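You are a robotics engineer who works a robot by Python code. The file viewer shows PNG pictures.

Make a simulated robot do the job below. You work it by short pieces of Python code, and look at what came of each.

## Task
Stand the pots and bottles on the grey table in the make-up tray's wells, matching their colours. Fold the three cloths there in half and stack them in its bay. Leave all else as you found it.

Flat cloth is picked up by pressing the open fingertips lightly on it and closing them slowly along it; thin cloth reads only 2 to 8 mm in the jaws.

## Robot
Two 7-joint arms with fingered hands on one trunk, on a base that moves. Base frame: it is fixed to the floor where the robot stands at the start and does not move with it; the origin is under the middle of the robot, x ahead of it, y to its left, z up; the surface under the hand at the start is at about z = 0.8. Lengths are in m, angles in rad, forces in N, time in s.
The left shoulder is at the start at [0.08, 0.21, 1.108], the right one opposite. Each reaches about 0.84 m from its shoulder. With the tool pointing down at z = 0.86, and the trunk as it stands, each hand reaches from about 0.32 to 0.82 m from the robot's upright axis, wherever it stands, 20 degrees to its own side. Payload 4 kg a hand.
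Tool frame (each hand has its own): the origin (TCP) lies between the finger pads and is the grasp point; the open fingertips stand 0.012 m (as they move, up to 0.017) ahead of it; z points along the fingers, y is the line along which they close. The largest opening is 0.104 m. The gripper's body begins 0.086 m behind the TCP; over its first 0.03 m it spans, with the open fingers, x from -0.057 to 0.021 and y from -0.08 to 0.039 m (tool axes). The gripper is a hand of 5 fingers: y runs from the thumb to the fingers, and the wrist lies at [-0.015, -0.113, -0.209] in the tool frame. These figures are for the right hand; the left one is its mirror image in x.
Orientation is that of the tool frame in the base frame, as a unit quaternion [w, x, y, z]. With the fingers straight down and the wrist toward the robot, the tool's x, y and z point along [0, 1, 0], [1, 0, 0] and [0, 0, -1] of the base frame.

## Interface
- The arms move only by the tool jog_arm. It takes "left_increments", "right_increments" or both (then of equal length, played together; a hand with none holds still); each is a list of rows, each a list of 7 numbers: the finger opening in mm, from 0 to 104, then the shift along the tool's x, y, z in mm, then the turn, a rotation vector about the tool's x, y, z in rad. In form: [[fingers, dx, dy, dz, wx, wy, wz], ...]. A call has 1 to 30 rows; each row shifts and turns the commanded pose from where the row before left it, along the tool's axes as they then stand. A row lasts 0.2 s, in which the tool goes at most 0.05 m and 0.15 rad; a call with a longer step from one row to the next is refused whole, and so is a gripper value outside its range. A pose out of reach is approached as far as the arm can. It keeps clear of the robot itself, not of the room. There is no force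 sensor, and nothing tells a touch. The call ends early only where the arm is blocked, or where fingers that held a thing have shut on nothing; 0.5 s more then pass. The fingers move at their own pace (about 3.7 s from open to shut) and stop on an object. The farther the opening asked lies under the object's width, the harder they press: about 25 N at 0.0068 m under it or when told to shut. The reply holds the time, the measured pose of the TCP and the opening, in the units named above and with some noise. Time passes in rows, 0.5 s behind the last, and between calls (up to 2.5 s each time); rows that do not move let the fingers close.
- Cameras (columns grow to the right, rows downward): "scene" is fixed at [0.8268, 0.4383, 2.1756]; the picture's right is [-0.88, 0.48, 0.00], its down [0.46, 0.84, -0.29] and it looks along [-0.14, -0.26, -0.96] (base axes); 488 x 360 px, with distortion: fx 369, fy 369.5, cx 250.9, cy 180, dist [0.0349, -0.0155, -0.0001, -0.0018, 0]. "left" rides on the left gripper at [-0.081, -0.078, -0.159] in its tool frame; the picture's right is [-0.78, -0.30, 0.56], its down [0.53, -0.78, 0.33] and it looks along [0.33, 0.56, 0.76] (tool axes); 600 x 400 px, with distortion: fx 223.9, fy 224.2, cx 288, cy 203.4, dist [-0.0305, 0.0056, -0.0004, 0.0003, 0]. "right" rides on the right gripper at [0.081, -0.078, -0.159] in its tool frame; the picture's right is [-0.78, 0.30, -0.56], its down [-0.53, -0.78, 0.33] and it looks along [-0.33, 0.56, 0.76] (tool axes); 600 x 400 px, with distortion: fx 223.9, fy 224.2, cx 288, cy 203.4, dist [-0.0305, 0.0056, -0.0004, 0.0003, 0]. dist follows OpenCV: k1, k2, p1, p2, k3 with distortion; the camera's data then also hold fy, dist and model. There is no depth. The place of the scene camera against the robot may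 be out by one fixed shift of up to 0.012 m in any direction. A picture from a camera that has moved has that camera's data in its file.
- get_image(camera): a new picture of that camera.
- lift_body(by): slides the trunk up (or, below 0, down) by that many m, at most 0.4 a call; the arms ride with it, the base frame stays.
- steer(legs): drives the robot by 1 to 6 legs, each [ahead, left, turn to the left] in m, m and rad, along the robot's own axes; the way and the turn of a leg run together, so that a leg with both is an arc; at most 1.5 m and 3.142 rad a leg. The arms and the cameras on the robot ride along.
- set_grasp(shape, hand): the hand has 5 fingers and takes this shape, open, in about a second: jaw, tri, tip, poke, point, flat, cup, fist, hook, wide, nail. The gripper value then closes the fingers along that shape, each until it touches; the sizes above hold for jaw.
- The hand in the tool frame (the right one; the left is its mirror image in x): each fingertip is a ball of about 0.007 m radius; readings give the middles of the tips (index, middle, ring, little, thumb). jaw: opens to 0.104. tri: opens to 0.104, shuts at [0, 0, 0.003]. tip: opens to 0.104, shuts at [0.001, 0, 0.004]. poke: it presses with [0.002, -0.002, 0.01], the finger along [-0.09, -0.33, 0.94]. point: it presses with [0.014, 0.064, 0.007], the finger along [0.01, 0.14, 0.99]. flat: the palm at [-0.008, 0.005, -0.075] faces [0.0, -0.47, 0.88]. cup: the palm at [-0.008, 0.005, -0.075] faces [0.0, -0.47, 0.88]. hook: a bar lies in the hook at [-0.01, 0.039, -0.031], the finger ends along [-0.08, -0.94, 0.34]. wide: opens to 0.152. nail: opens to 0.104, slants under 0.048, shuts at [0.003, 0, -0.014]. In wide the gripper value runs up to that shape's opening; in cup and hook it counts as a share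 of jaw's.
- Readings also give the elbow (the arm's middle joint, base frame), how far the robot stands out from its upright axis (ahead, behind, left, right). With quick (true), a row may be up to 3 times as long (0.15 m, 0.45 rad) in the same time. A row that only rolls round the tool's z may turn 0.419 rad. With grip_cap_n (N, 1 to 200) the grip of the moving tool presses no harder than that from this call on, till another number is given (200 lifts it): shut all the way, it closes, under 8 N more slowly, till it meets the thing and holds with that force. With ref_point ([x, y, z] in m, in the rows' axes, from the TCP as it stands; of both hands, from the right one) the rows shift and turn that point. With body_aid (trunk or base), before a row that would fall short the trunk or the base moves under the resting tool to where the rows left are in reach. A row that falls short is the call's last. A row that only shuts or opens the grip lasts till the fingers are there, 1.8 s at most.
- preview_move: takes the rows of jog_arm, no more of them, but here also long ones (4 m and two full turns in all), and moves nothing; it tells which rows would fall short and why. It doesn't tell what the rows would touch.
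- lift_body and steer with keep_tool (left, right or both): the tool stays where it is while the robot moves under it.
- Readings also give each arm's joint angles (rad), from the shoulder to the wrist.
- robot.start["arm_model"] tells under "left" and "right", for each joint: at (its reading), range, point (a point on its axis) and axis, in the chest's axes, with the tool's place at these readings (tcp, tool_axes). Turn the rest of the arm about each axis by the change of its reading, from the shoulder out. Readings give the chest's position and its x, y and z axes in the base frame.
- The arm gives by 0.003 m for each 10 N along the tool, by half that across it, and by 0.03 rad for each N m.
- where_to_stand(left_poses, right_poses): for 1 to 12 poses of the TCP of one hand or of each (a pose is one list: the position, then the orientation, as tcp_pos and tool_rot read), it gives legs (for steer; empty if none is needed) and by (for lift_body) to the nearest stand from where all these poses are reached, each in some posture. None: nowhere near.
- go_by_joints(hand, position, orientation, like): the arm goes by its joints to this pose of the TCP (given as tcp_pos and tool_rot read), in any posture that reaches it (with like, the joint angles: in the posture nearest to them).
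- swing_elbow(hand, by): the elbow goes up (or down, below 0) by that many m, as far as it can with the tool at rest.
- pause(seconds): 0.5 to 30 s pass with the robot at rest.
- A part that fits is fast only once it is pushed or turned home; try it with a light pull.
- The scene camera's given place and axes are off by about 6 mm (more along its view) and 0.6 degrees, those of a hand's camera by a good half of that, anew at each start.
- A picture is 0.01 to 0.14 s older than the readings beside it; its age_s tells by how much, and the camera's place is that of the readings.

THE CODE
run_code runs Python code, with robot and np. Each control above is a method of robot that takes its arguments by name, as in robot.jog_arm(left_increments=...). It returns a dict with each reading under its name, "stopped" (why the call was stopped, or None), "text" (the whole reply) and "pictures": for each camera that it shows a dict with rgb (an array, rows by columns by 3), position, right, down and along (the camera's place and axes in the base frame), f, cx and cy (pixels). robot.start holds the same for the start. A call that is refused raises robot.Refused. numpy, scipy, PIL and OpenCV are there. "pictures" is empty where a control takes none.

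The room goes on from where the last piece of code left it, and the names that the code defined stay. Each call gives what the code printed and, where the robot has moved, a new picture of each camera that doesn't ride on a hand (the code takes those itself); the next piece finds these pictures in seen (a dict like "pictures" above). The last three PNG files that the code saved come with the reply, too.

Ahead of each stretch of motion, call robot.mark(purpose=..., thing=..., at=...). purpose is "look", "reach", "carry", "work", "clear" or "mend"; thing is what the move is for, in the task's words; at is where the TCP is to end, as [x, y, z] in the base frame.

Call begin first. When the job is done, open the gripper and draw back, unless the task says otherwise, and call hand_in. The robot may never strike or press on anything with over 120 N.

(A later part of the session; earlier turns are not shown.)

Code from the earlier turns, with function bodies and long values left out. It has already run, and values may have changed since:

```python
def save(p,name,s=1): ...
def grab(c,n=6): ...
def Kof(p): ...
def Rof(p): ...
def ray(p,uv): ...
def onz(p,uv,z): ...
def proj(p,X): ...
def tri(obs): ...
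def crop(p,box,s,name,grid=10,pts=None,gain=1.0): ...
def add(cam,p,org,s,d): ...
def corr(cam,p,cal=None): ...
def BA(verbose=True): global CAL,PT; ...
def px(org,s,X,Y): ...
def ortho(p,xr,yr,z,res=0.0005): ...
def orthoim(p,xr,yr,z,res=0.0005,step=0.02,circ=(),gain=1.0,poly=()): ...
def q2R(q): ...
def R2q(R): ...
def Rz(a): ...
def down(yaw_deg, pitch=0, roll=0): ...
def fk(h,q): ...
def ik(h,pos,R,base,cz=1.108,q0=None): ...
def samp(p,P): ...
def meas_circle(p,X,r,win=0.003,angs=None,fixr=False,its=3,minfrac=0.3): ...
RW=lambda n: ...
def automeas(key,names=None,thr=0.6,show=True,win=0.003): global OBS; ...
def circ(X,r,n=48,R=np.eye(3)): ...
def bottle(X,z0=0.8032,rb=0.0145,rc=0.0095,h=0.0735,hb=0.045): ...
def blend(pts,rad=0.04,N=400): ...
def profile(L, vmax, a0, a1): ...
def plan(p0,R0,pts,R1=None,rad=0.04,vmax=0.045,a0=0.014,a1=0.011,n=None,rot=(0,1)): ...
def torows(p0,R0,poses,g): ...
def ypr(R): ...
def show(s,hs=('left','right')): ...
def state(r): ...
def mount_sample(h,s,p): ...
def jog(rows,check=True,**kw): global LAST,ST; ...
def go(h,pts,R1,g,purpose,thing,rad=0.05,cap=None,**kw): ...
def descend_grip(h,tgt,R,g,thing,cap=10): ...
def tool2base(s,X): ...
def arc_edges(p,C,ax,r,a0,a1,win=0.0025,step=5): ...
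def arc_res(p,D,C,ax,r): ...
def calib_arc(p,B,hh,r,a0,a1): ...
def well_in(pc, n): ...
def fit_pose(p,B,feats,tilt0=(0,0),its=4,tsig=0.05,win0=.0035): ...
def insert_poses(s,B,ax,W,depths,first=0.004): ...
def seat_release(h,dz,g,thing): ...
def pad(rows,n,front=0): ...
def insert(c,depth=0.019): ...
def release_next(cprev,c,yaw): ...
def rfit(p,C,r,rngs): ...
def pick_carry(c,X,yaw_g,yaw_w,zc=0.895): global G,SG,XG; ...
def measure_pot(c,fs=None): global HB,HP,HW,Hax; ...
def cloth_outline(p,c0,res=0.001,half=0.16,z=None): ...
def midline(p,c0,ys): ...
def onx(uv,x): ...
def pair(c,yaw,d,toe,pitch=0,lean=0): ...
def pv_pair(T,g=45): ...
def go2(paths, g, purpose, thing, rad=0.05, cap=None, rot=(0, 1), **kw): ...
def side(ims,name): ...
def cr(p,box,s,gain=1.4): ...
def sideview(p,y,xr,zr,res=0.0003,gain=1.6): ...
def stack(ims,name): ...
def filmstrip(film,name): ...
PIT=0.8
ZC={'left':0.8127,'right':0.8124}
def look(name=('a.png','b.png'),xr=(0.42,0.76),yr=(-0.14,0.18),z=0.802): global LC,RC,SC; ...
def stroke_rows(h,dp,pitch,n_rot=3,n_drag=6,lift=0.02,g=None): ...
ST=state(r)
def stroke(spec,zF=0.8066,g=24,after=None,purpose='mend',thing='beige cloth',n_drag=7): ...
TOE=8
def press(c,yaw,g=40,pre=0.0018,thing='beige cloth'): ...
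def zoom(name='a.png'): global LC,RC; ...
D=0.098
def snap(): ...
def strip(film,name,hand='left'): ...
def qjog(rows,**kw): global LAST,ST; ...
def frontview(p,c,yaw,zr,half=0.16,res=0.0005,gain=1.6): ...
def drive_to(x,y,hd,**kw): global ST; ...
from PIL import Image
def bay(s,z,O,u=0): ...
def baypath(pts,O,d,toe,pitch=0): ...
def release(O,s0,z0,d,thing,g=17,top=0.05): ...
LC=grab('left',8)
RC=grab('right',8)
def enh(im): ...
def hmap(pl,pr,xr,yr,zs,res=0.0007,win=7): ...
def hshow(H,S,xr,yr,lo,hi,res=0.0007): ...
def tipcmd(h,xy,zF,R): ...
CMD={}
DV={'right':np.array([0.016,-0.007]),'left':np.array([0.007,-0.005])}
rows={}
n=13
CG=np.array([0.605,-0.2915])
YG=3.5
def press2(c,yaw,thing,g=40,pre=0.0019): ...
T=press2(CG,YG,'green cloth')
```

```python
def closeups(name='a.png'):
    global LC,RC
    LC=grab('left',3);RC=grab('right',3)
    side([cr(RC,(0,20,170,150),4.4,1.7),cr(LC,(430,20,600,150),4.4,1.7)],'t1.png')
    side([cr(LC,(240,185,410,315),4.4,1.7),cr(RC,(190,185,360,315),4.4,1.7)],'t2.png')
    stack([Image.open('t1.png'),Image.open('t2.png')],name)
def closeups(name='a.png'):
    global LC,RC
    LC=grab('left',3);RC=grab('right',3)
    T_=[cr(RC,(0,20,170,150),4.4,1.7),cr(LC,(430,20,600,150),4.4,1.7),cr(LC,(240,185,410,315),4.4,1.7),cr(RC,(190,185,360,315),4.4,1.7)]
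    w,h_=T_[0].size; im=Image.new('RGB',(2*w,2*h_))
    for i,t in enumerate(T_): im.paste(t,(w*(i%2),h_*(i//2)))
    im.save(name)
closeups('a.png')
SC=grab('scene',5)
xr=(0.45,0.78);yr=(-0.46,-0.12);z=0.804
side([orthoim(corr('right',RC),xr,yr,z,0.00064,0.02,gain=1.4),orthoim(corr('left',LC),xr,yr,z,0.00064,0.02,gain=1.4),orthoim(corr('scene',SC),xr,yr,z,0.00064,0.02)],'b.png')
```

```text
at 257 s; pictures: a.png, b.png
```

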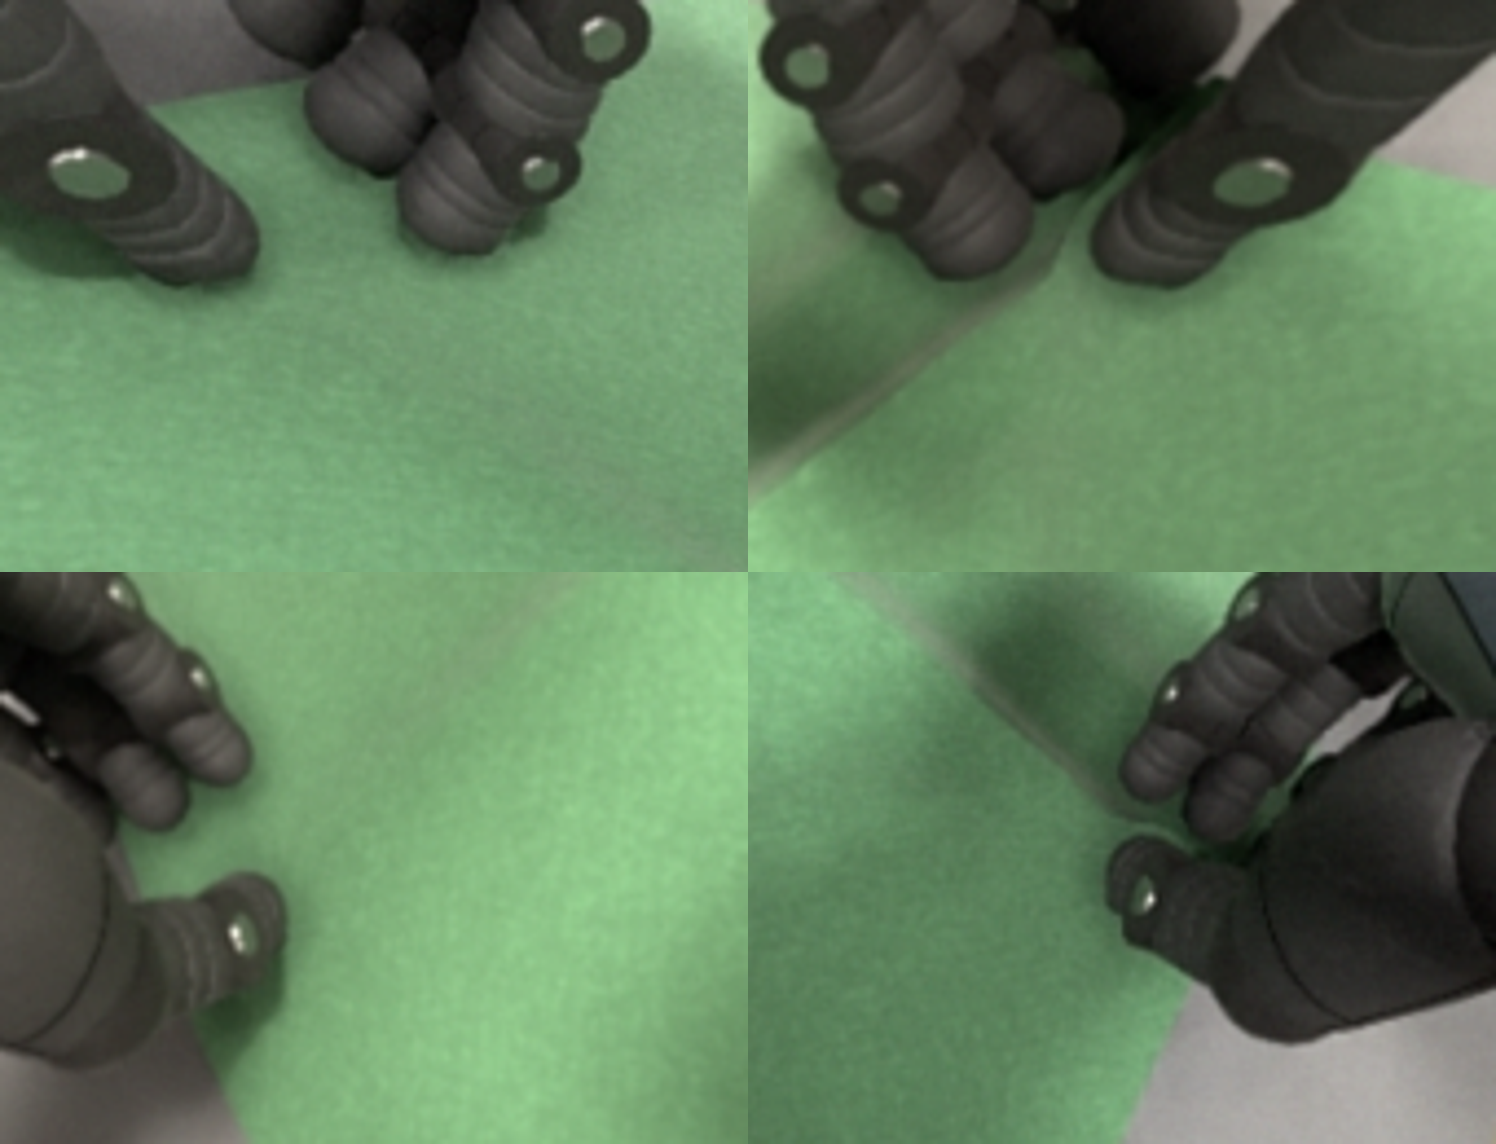

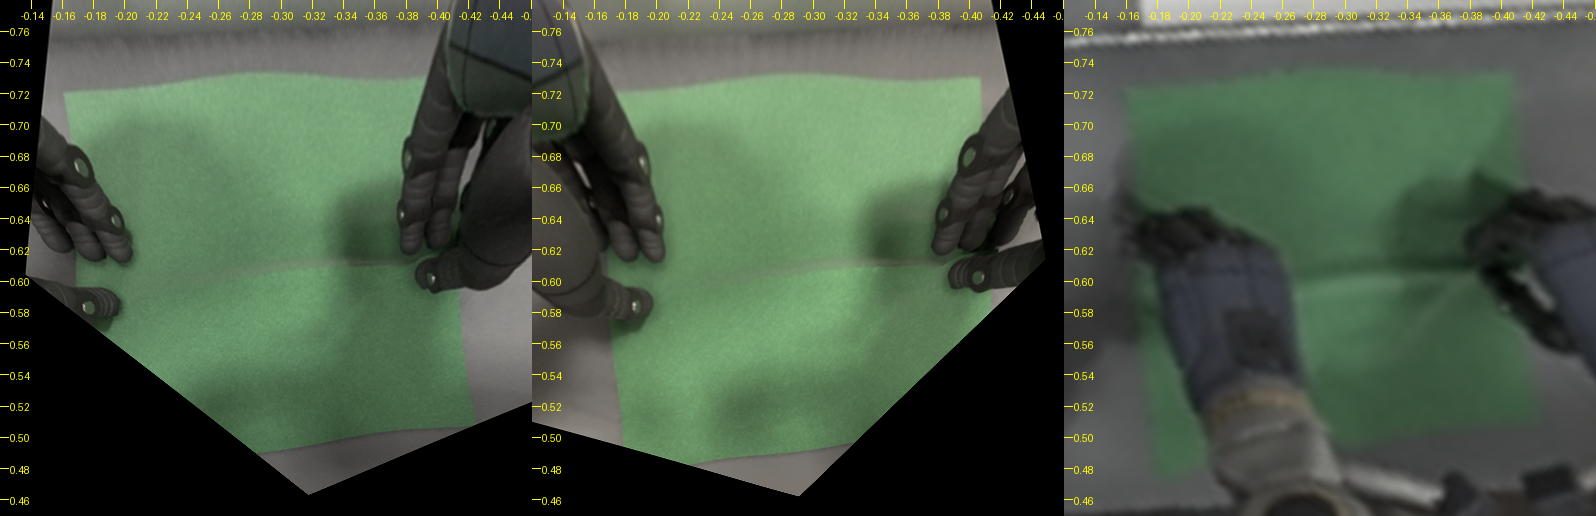

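```python
r=robot.pause(seconds=0.5); ST=state(r); show(ST)
LC=grab('left',6);RC=grab('right',6)
pl,pr=corr('left',LC),corr('right',RC)
xr=(0.54,0.68);yr=(-0.43,-0.16)
H,S=hmap(pl,pr,xr,yr,np.arange(0.795,0.830,0.0005),win=4)
hshow(H,S,xr,yr,0.798,0.823).save('a.png')
for y in(-.21,-.23,-.25,-.30,-.35,-.37):
    j=int((yr[1]-y)/.0007); print(y,[(round(float(x),3),round(float(H[int((xr[1]-x)/.0007),j])*1000,1)) for x in np.arange(.57,.635,.005) if S[int((xr[1]-x)/.0007),j]>.35])
side([sideview(pl,-0.385,(0.57,0.65),(0.795,0.85),res=0.00012),sideview(pr,-0.198,(0.56,0.64),(0.795,0.85),res=0.00012)],'b.png')
```

```text
left p [ 0.5987 -0.1937  0.8124] ypr [-4.46  0.65  0.03] w 21.9 el [0.361, 0.093, 0.94] q [ 0.95  0.97 -1.66  2.13  0.46 -1.44  0.97] 
   tips [[-5.8, 16.3, 4.4], [10.5, 17.3, 3.8], [28.0, 17.9, 0.2], [42.2, 19.8, -12.3], [0.7, -19.6, 2.8]]
right p [ 0.6108 -0.3897  0.8123] ypr [11.61  0.31 -0.19] w 8.9 el [0.489, -0.727, 1.013] q [ 0.67  1.24 -1.75  2.06  0.56 -1.4   1.33] 
   tips [[5.6, 10.0, 4.3], [-10.9, 10.6, 3.3], [-27.7, 5.0, 0.9], [-41.5, 6.6, -11.6], [0.0, -11.9, 1.6]]
t 257.2 base [ 0.174  -0.3427  0.056 ]
-0.21 [(0.57, 801.5), (0.575, 802.5), (0.58, 802.0), (0.585, 802.0), (0.59, 803.0), (0.595, 803.0), (0.6, 803.0), (0.605, 801.0), (0.61, 805.0), (0.615, 804.5), (0.62, 805.0), (0.625, 803.5), (0.63, 802.0), (0.635, 799.0)]
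-0.23 [(0.57, 801.0), (0.575, 802.0), (0.58, 802.5), (0.585, 803.5), (0.59, 804.5), (0.595, 804.5), (0.6, 804.0), (0.605, 803.0), (0.61, 802.0), (0.615, 801.5), (0.62, 801.5), (0.625, 802.5), (0.63, 802.5), (0.635, 802.5)]
-0.25 [(0.57, 801.5), (0.575, 801.5), (0.58, 801.5), (0.585, 803.5), (0.59, 805.5), (0.595, 806.0), (0.6, 805.0), (0.605, 803.5), (0.61, 802.5), (0.615, 801.0), (0.62, 802.0), (0.625, 802.0), (0.63, 801.5), (0.635, 801.5)]
-0.3 [(0.57, 801.0), (0.575, 801.0), (0.58, 801.0), (0.585, 801.5), (0.59, 802.5), (0.595, 805.5), (0.6, 808.0), (0.605, 808.0), (0.61, 806.0), (0.615, 802.5), (0.62, 801.5), (0.625, 801.5), (0.63, 801.0), (0.635, 801.0)]
-0.35 [(0.57, 801.5), (0.575, 803.0), (0.58, 807.5), (0.585, 806.5), (0.59, 805.5), (0.595, 804.0), (0.6, 804.5), (0.605, 821.5), (0.61, 812.0), (0.615, 803.5), (0.62, 800.0), (0.625, 795.0), (0.63, 802.0), (0.635, 802.0)]
-0.37 [(0.57, 800.5), (0.575, 800.5), (0.58, 800.5), (0.585, 802.0), (0.59, 802.5), (0.595, 804.5), (0.6, 816.5), (0.605, 809.0), (0.61, 807.0), (0.615, 796.5), (0.62, 804.5), (0.625, 805.0), (0.63, 802.5), (0.635, 819.5)]
at 257 s; pictures: scene, a.png, b.png
```

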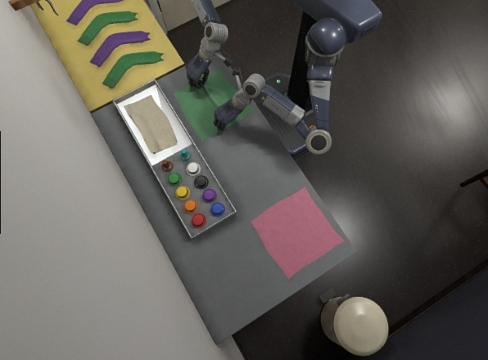

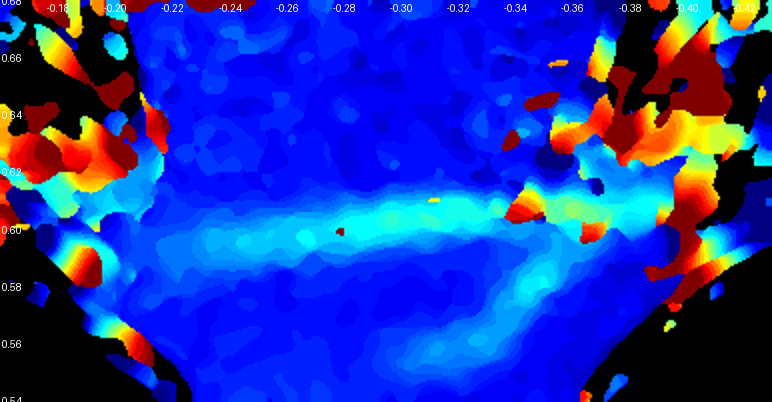

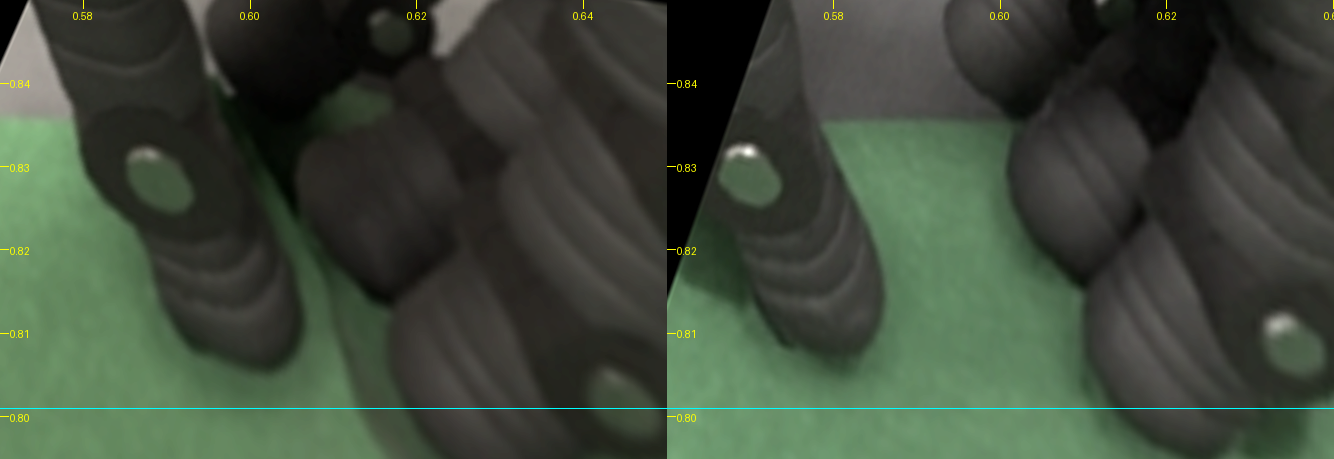

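```python
robot.mark(purpose='work',thing='green cloth',at=list(map(float,ST['right']['p'])))
qjog({'right':[[0,0,0,0,0,0,0]]},grip_cap_n=12)
print(ST['right']['w'],ST['right']['tips']*1000)
robot.mark(purpose='work',thing='green cloth',at=list(map(float,ST['right']['p']+[0,0,.02])))
rows={}
for h,dz,g in(('right',(0,.003,.009,.016,.020),[0]),('left',(.005,.010,.012,.012,.012),[22,38])):
    s=ST[h]; rows[h]=torows(s['p'],s['R'],[(s['p']+[0,0,z],s['R']) for z in dz],g)
qjog(rows); show(ST)
def ridge(name,xr=(0.54,0.68),yr=(-0.43,-0.16),ys=(-.20,-.21,-.23,-.25,-.30,-.35),zr=(0.795,0.845)):
    global LC,RC
    LC=grab('left',5);RC=grab('right',5)
    pl,pr=corr('left',LC),corr('right',RC)
    H,S=hmap(pl,pr,xr,yr,np.arange(zr[0],zr[1],0.0005),win=4)
    hshow(H,S,xr,yr,0.798,0.823).save(name)
    for y in ys:
        j=int((yr[1]-y)/.0007); print(y,' '.join('%.3f:%.1f'%(x,H[int((xr[1]-x)/.0007),j]*1000-801.5) for x in np.arange(xr[0]+.025,xr[1]-.03,.005) if S[int((xr[1]-x)/.0007),j]>.35))
ridge('c.png')
look(xr=(0.45,0.78),yr=(-0.46,-0.12),z=0.804)
```

```text
0.0032 [[  4.9   7.2   3.2]
 [-10.4   4.4   2.5]
 [-28.7   1.7   0.6]
 [-42.8   3.8 -12.4]
 [ -0.2  -6.4   1.3]]
left p [ 0.5996 -0.1935  0.8242] ypr [-4.46  0.65  0.03] w 37.8 el [0.366, 0.093, 0.944] q [ 0.93  0.99 -1.61  2.14  0.5  -1.47  0.96] 
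   tips [[-6.2, 26.5, 3.3], [11.1, 25.8, 3.6], [27.9, 26.4, -0.6], [41.4, 28.7, -12.9], [0.4, -26.6, 3.0]]
right p [ 0.6111 -0.3901  0.831 ] ypr [11.61  0.31 -0.19] w 3.2 el [0.492, -0.727, 1.02] q [ 0.66  1.26 -1.69  2.08  0.62 -1.44  1.31] 
   tips [[4.9, 7.2, 3.2], [-10.7, 4.0, 3.3], [-28.7, 1.7, 0.6], [-42.8, 3.8, -12.4], [0.8, -6.7, 1.5]]
t 260.3 base [ 0.174  -0.3427  0.056 ]
-0.2 0.565:-0.5 0.570:-0.0 0.575:0.5 0.580:17.5 0.585:17.5 0.590:3.5 0.595:3.5 0.600:1.5 0.605:0.5 0.610:1.0 0.615:1.0 0.620:1.0 0.625:15.0 0.630:27.5 0.635:40.5 0.640:39.0 0.645:15.5
-0.21 0.565:0.5 0.570:0.5 0.575:1.0 0.580:1.0 0.585:3.0 0.590:4.0 0.595:3.5 0.600:2.0 0.605:1.0 0.610:1.0 0.615:1.0 0.620:-1.0 0.625:1.5 0.630:1.0 0.635:1.5 0.640:33.5 0.645:1.5
-0.23 0.565:0.5 0.570:1.0 0.575:1.5 0.580:3.0 0.585:5.5 0.590:6.5 0.595:6.5 0.600:5.5 0.605:2.5 0.610:-1.0 0.615:0.5 0.620:-0.0 0.625:0.5 0.630:0.5 0.635:-0.0 0.640:-1.0 0.645:-1.0
-0.25 0.565:-0.0 0.570:-0.0 0.575:0.5 0.580:2.5 0.585:6.5 0.590:8.5 0.595:22.0 0.600:9.5 0.605:4.5 0.610:1.0 0.615:-0.0 0.620:-0.0 0.625:-0.0 0.630:0.5 0.635:1.0 0.640:-0.0 0.645:-1.5
-0.3 0.565:3.5 0.570:2.0 0.575:1.0 0.580:0.5 0.585:1.5 0.590:4.0 0.595:11.5 0.600:14.5 0.605:15.5 0.610:16.0 0.615:1.5 0.620:2.5 0.625:0.5 0.630:-0.0 0.635:-1.0 0.640:-0.0 0.645:0.5
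-0.35 0.565:-0.0 0.570:1.0 0.575:3.0 0.580:3.0 0.585:25.0 0.590:4.5 0.595:7.0 0.600:37.0 0.605:21.5 0.610:24.0 0.615:21.0 0.620:7.5 0.625:4.5 0.630:-3.5 0.635:-6.5 0.640:-0.0 0.645:-2.0
at 260 s; pictures: scene, c.png, a.png, b.png
```

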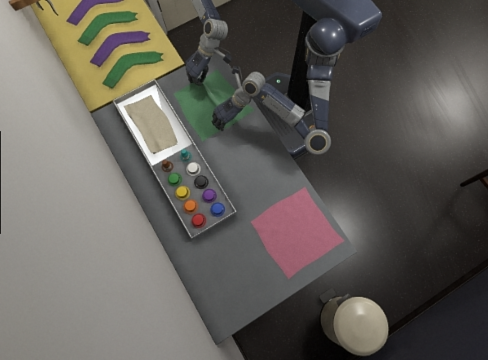

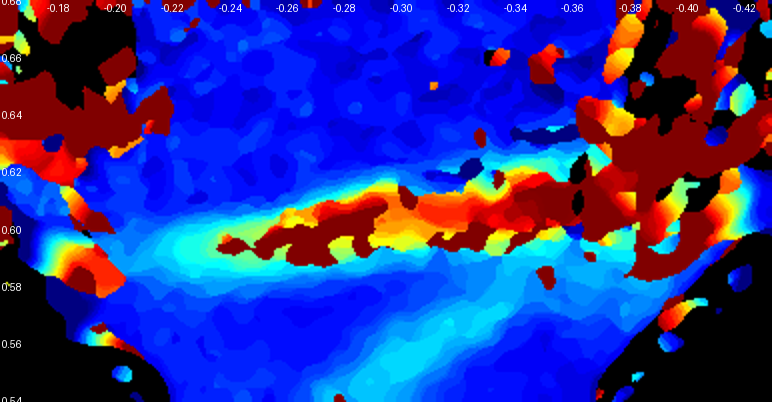

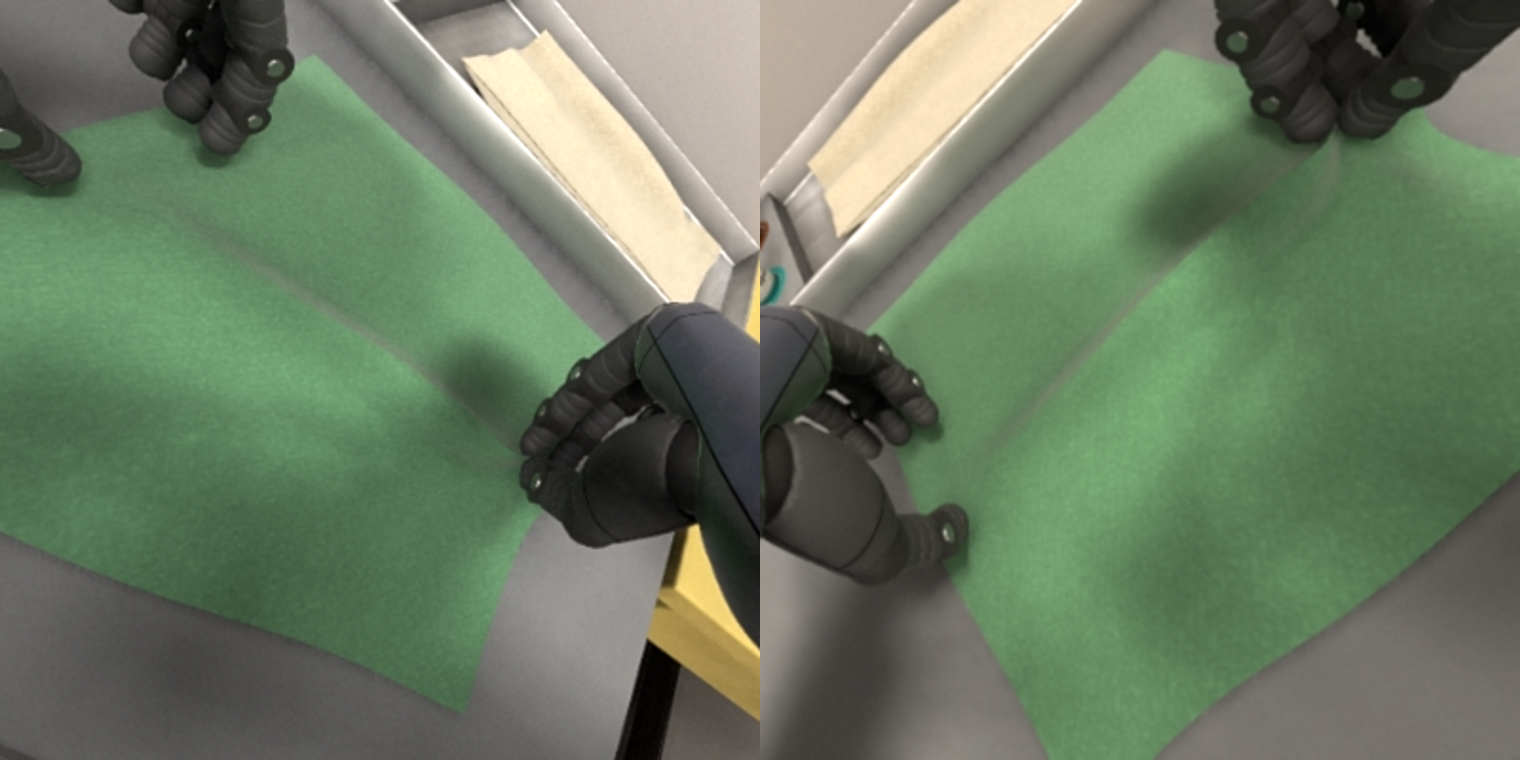

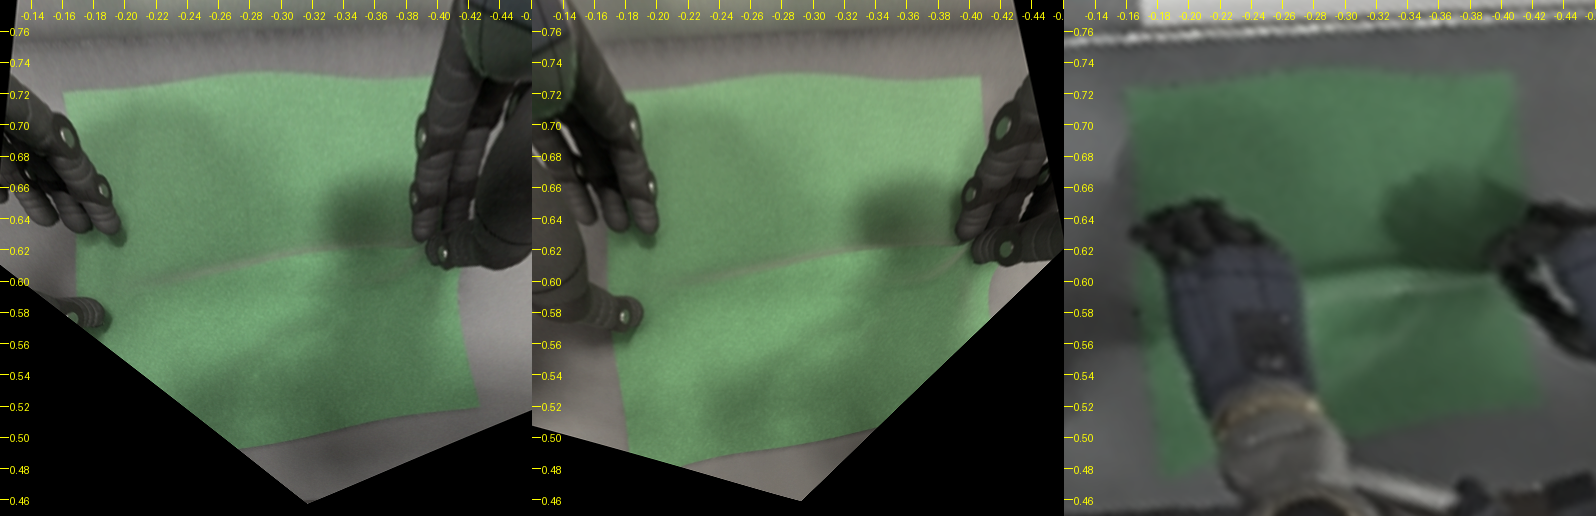

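```python
h='left'; s=ST[h]; R=down(YG-TOE+0.5,PIT); A=np.array([0.5905,-0.1935,ZC[h]-0.0018])
robot.mark(purpose='reach',thing='green cloth',at=list(map(float,A)))
jog({h:torows(s['p'],s['R'],plan(s['p'],s['R'],[A+[0,0,.007],A],R,rad=.006,vmax=.008,a0=.005,a1=.002,n=5),40)},grip_cap_n=200)
print(ST[h]['p']-A, ST[h]['w'])
robot.mark(purpose='work',thing='green cloth',at=list(map(float,A)))
qjog({h:[[20,0,0,0,0,0,0]]})
show(ST)
closeups('a.png'); ridge('b.png')
```

```text
[-0.0007 -0.0003  0.0017] 0.0405
stopped: stopped in row 1 (left hand): the held thing left the tool; the commanded pose is now the measured one
left p [ 0.5905 -0.1936  0.8127] ypr [-4.21  0.98 -0.29] w 21.1 el [0.353, 0.094, 0.936] q [ 0.97  0.95 -1.68  2.16  0.44 -1.44  0.98] 
   tips [[-6.5, 17.7, 4.6], [11.3, 17.7, 3.6], [27.7, 17.1, 0.7], [43.0, 19.1, -12.2], [0.0, -19.4, 1.9]]
right p [ 0.611  -0.3903  0.8309] ypr [11.61  0.23 -0.11] w 3.2 el [0.491, -0.727, 1.02] q [ 0.66  1.26 -1.69  2.08  0.62 -1.44  1.31] 
   tips [[4.9, 7.2, 3.2], [-10.7, 4.0, 3.3], [-28.7, 1.7, 0.6], [-42.8, 3.8, -12.4], [0.8, -6.7, 1.5]]
t 263.9 base [ 0.174  -0.3427  0.056 ]
-0.2 0.565:3.0 0.570:4.0 0.575:5.0 0.580:5.5 0.585:2.0 0.590:0.5 0.595:-0.5 0.600:3.5 0.605:3.5 0.610:3.5 0.615:21.0 0.620:24.0 0.625:24.0 0.635:-1.5 0.640:27.0 0.645:25.5
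-0.21 0.565:-0.5 0.570:-0.0 0.575:-0.0 0.580:-0.0 0.585:1.5 0.590:2.5 0.595:2.0 0.600:4.5 0.605:4.5 0.610:3.0 0.615:3.0 0.620:1.5 0.625:-0.0 0.630:-2.0 0.635:16.5 0.645:0.5
-0.23 0.565:-1.0 0.570:1.0 0.575:1.0 0.580:2.5 0.585:7.0 0.590:7.5 0.595:7.0 0.600:4.5 0.605:2.0 0.610:-0.5 0.615:-1.5 0.620:-1.0 0.625:-1.0 0.630:-1.0 0.635:-1.0 0.640:-1.0 0.645:-2.0
-0.25 0.565:-0.5 0.570:-0.5 0.575:1.0 0.580:3.5 0.585:5.0 0.590:9.5 0.595:10.5 0.600:10.0 0.605:3.0 0.610:-0.5 0.615:-0.5 0.620:-0.5 0.625:-1.0 0.630:-1.0 0.635:-0.0 0.640:-1.0 0.645:-1.5
-0.3 0.565:1.0 0.570:-0.0 0.575:-0.0 0.580:0.5 0.585:1.5 0.590:5.5 0.595:14.0 0.600:15.5 0.605:16.5 0.610:6.0 0.615:4.5 0.620:2.0 0.625:-0.5 0.630:-0.5 0.635:-0.5 0.640:-0.5 0.645:-0.5
-0.35 0.565:-0.5 0.570:-0.5 0.575:-0.0 0.580:-0.5 0.585:1.5 0.590:3.0 0.595:5.5 0.600:16.5 0.605:12.5 0.610:22.0 0.615:20.0 0.620:16.0 0.630:6.0 0.635:2.0 0.640:-1.0 0.645:-1.0
at 264 s; pictures: scene, a.png, b.png
```

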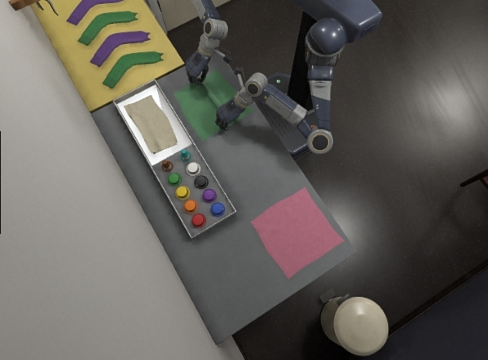

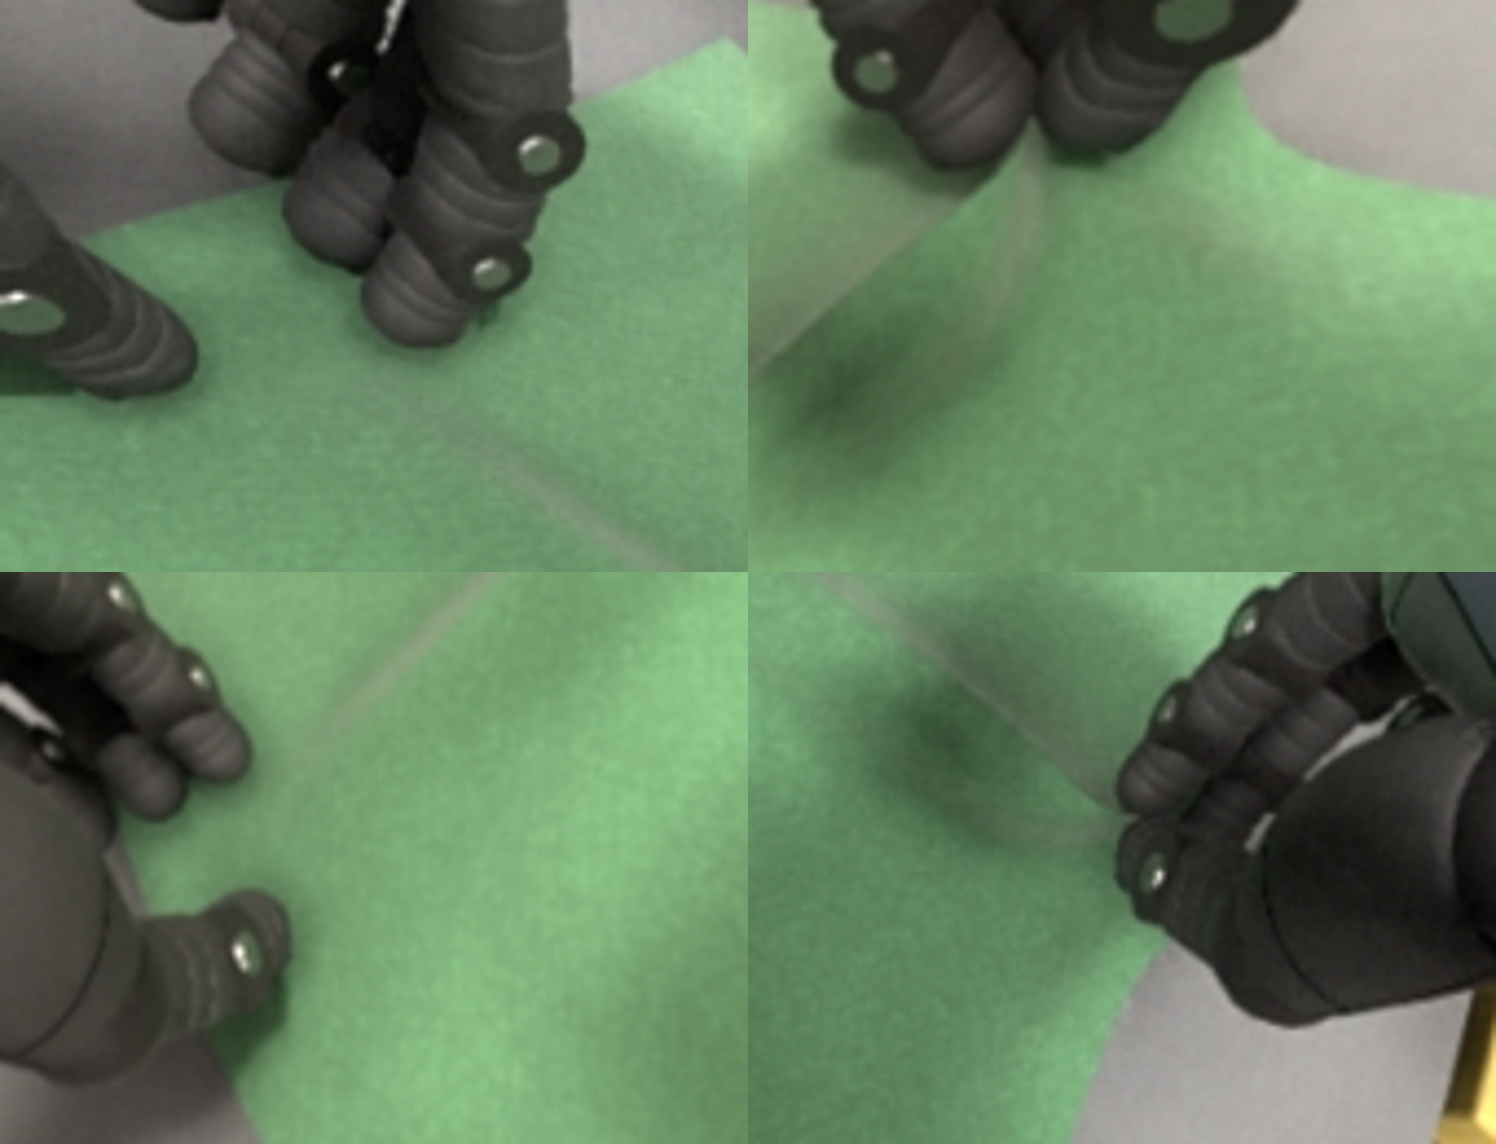

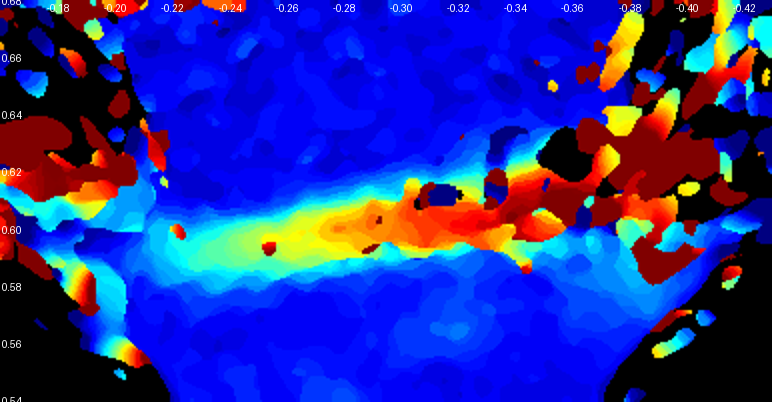

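```python
sl,sr=ST['left'],ST['right']
robot.mark(purpose='mend',thing='green cloth',at=list(map(float,sl['p']+[0,0,.012])))
rows={'left':torows(sl['p'],sl['R'],[(sl['p']+[0,0,z],sl['R']) for z in(.005,.011,.013,.013,.013,.013)],[24,52]),
      'right':torows(sr['p'],sr['R'],[(sr['p']+np.array([0,.0045,.032])*t,sr['R']) for t in(0.03,.15,.4,.68,.9,1)],0)}
qjog(rows); show(ST)
ridge('c.png',zr=(0.795,0.86))
look(xr=(0.45,0.78),yr=(-0.46,-0.12),z=0.804)
```

```text
left p [ 0.5904 -0.1938  0.8252] ypr [-4.13  0.9  -0.21] w 50.8 el [0.361, 0.093, 0.94] q [ 0.95  0.97 -1.63  2.17  0.48 -1.49  0.98] 
   tips [[-6.5, 32.8, 3.6], [11.4, 32.8, 3.9], [28.2, 33.4, 1.1], [42.7, 36.6, -13.1], [-0.4, -33.8, 3.2]]
right p [ 0.6107 -0.3854  0.8635] ypr [11.61  0.31 -0.19] w 3.2 el [0.501, -0.721, 1.033] q [ 0.63  1.32 -1.58  2.1   0.72 -1.51  1.29] 
   tips [[4.9, 7.2, 3.2], [-10.7, 4.0, 3.3], [-28.7, 1.7, 0.6], [-42.8, 3.8, -12.4], [0.8, -6.7, 1.5]]
t 265.5 base [ 0.174  -0.3427  0.056 ]
-0.2 0.565:18.0 0.570:0.5 0.575:2.0 0.580:4.0 0.585:10.5 0.590:9.5 0.595:7.5 0.600:4.0 0.605:1.5 0.610:1.5 0.615:0.5 0.620:20.5 0.625:9.5 0.630:43.0 0.635:38.5
-0.21 0.565:2.0 0.570:2.0 0.575:5.0 0.580:6.0 0.585:9.5 0.590:11.5 0.595:10.5 0.600:9.0 0.605:6.0 0.610:2.5 0.615:1.5 0.620:18.5 0.625:17.5 0.630:19.0 0.635:35.5 0.640:34.5 0.645:-0.5
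-0.23 0.565:-0.5 0.570:4.0 0.575:6.5 0.580:12.0 0.585:15.0 0.590:16.0 0.595:15.5 0.600:15.0 0.605:11.0 0.610:8.0 0.615:4.5 0.620:2.5 0.625:2.0 0.630:1.0 0.635:1.0 0.640:1.0 0.645:-0.5
-0.25 0.565:3.0 0.570:6.5 0.575:13.0 0.580:17.0 0.585:20.0 0.590:22.5 0.595:22.5 0.600:21.5 0.605:16.5 0.610:10.5 0.615:6.0 0.620:8.5 0.625:6.0 0.630:5.0 0.635:4.5 0.640:3.0 0.645:1.0
-0.3 0.565:6.0 0.570:10.5 0.575:13.0 0.580:19.5 0.585:24.5 0.590:33.5 0.595:36.5 0.600:37.0 0.605:37.0 0.610:24.5 0.615:25.0 0.620:22.5 0.625:21.0 0.630:18.5 0.635:16.0 0.640:14.5 0.645:23.5
-0.35 0.565:18.5 0.570:18.0 0.575:20.0 0.580:40.5 0.585:40.5 0.590:38.5 0.595:44.5 0.600:44.0 0.605:42.0 0.610:51.0 0.615:46.0 0.620:43.0 0.625:38.5 0.630:10.5 0.645:25.5
at 266 s; pictures: scene, c.png, a.png, b.png
```

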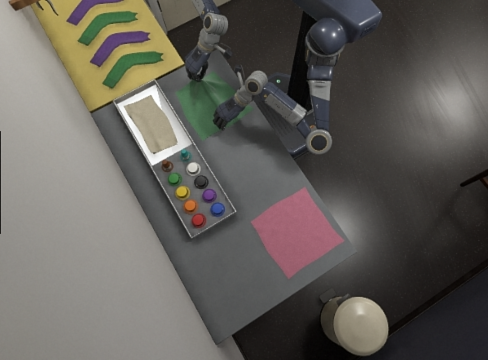

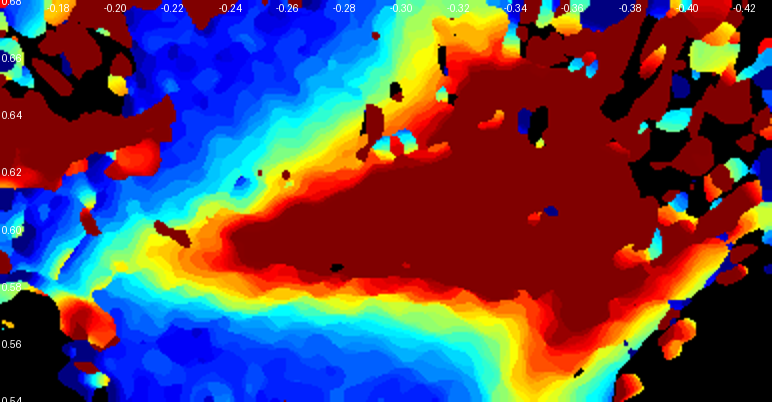

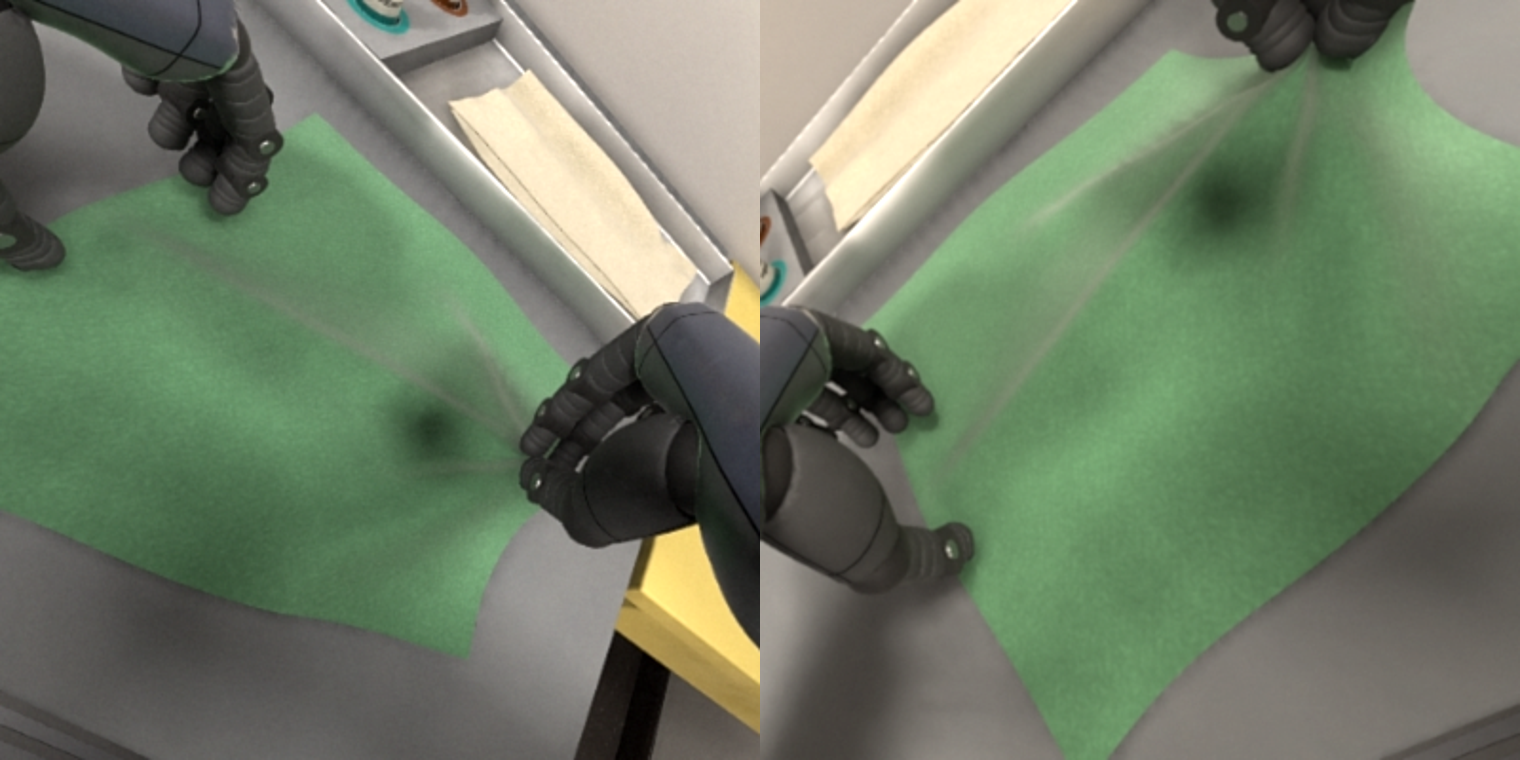

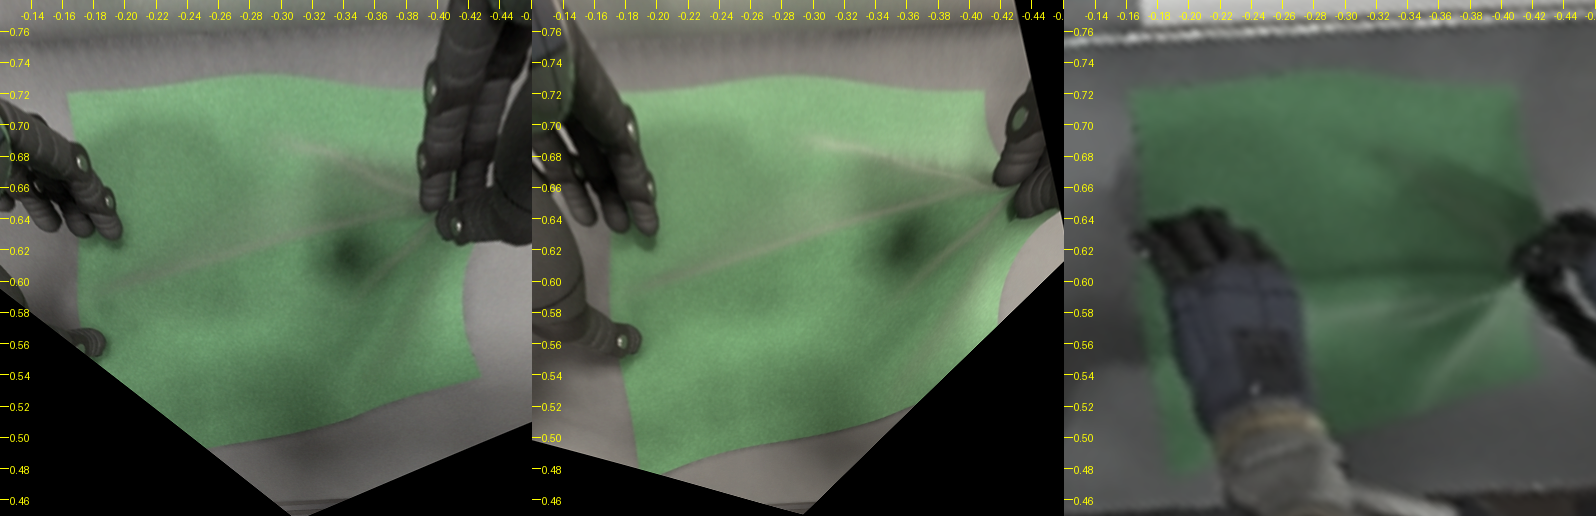

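```python
h='left'; s=ST[h]; R=down(YG-TOE+1.0,PIT); A=np.array([0.5905,-0.199,ZC[h]-0.0020])
robot.mark(purpose='reach',thing='green cloth',at=list(map(float,A)))
jog({h:torows(s['p'],s['R'],plan(s['p'],s['R'],[A+[0,0,.007],A],R,rad=.006,vmax=.008,a0=.005,a1=.002,n=5),52)},grip_cap_n=200)
print(ST[h]['p']-A, ST[h]['w'], ST[h]['tips']*1000)
robot.mark(purpose='work',thing='green cloth',at=list(map(float,A)))
qjog({h:[[g,0,0,0,0,0,0] for g in(47,43,39,35)]})
show(ST)
closeups('a.png'); ridge('b.png',zr=(0.795,0.85),ys=(-.20,-.21,-.22,-.23))
SC=grab('scene',5)
xr=(0.45,0.78);yr=(-0.46,-0.12);z=0.804
side([orthoim(corr('right',RC),xr,yr,z,0.00064,0.02,gain=1.4),orthoim(corr('left',LC),xr,yr,z,0.00064,0.02,gain=1.4),orthoim(corr('scene',SC),xr,yr,z,0.00064,0.02)],'c.png')
```

```text
[-1.0e-04  3.0e-04  1.9e-03] 0.051 [[ -6.5  32.8   3.6]
 [ 11.4  32.8   3.9]
 [ 28.2  33.4   1.1]
 [ 42.7  36.6 -13.1]
 [ -0.4 -33.8   3.2]]
stopped: stopped in row 2 (left hand): the held thing left the tool; the commanded pose is now the measured one
left p [ 0.5909 -0.198   0.8131] ypr [-3.56  0.82 -0.3 ] w 45.6 el [0.359, 0.089, 0.933] q [ 0.95  0.94 -1.67  2.15  0.43 -1.47  0.99] 
   tips [[-6.5, 33.7, 5.0], [10.9, 30.6, 5.3], [28.0, 29.0, 1.3], [44.0, 30.4, -13.8], [-0.4, -30.7, 3.1]]
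right p [ 0.6109 -0.3854  0.8631] ypr [11.61  0.31 -0.19] w 1.9 el [0.501, -0.721, 1.032] q [ 0.63  1.32 -1.58  2.1   0.71 -1.51  1.29] 
   tips [[5.8, 7.2, 4.3], [-10.7, 4.0, 3.3], [-28.4, 0.0, 0.6], [-42.8, 3.8, -12.4], [0.8, -6.7, 1.5]]
t 268.6 base [ 0.174  -0.3427  0.056 ]
-0.2 0.565:5.0 0.570:5.5 0.575:4.5 0.580:3.5 0.585:3.0 0.590:1.5 0.595:2.0 0.600:1.5 0.605:11.5 0.610:2.5 0.615:1.5 0.620:15.0 0.625:17.0 0.630:32.0 0.635:25.0 0.640:17.5
-0.21 0.565:5.0 0.570:7.0 0.575:5.0 0.580:6.0 0.585:6.0 0.590:4.5 0.595:5.0 0.600:4.0 0.605:3.5 0.610:1.0 0.615:4.0 0.620:4.5 0.625:7.0 0.630:24.0 0.635:23.0 0.640:46.5 0.645:-6.5
-0.22 0.565:4.5 0.570:5.5 0.575:9.0 0.580:9.0 0.585:9.5 0.590:9.5 0.595:8.0 0.600:6.5 0.605:5.0 0.610:4.0 0.615:3.0 0.620:10.0 0.625:8.0 0.630:8.0 0.635:22.0 0.640:33.5 0.645:48.0
-0.23 0.565:4.5 0.570:10.0 0.575:10.5 0.580:12.0 0.585:12.0 0.590:11.5 0.595:9.5 0.600:8.5 0.605:7.0 0.610:6.0 0.615:27.0 0.620:27.0 0.625:1.5 0.630:0.5 0.635:-0.0 0.640:-0.0 0.645:-0.0
at 269 s; pictures: scene, a.png, b.png, c.png
```

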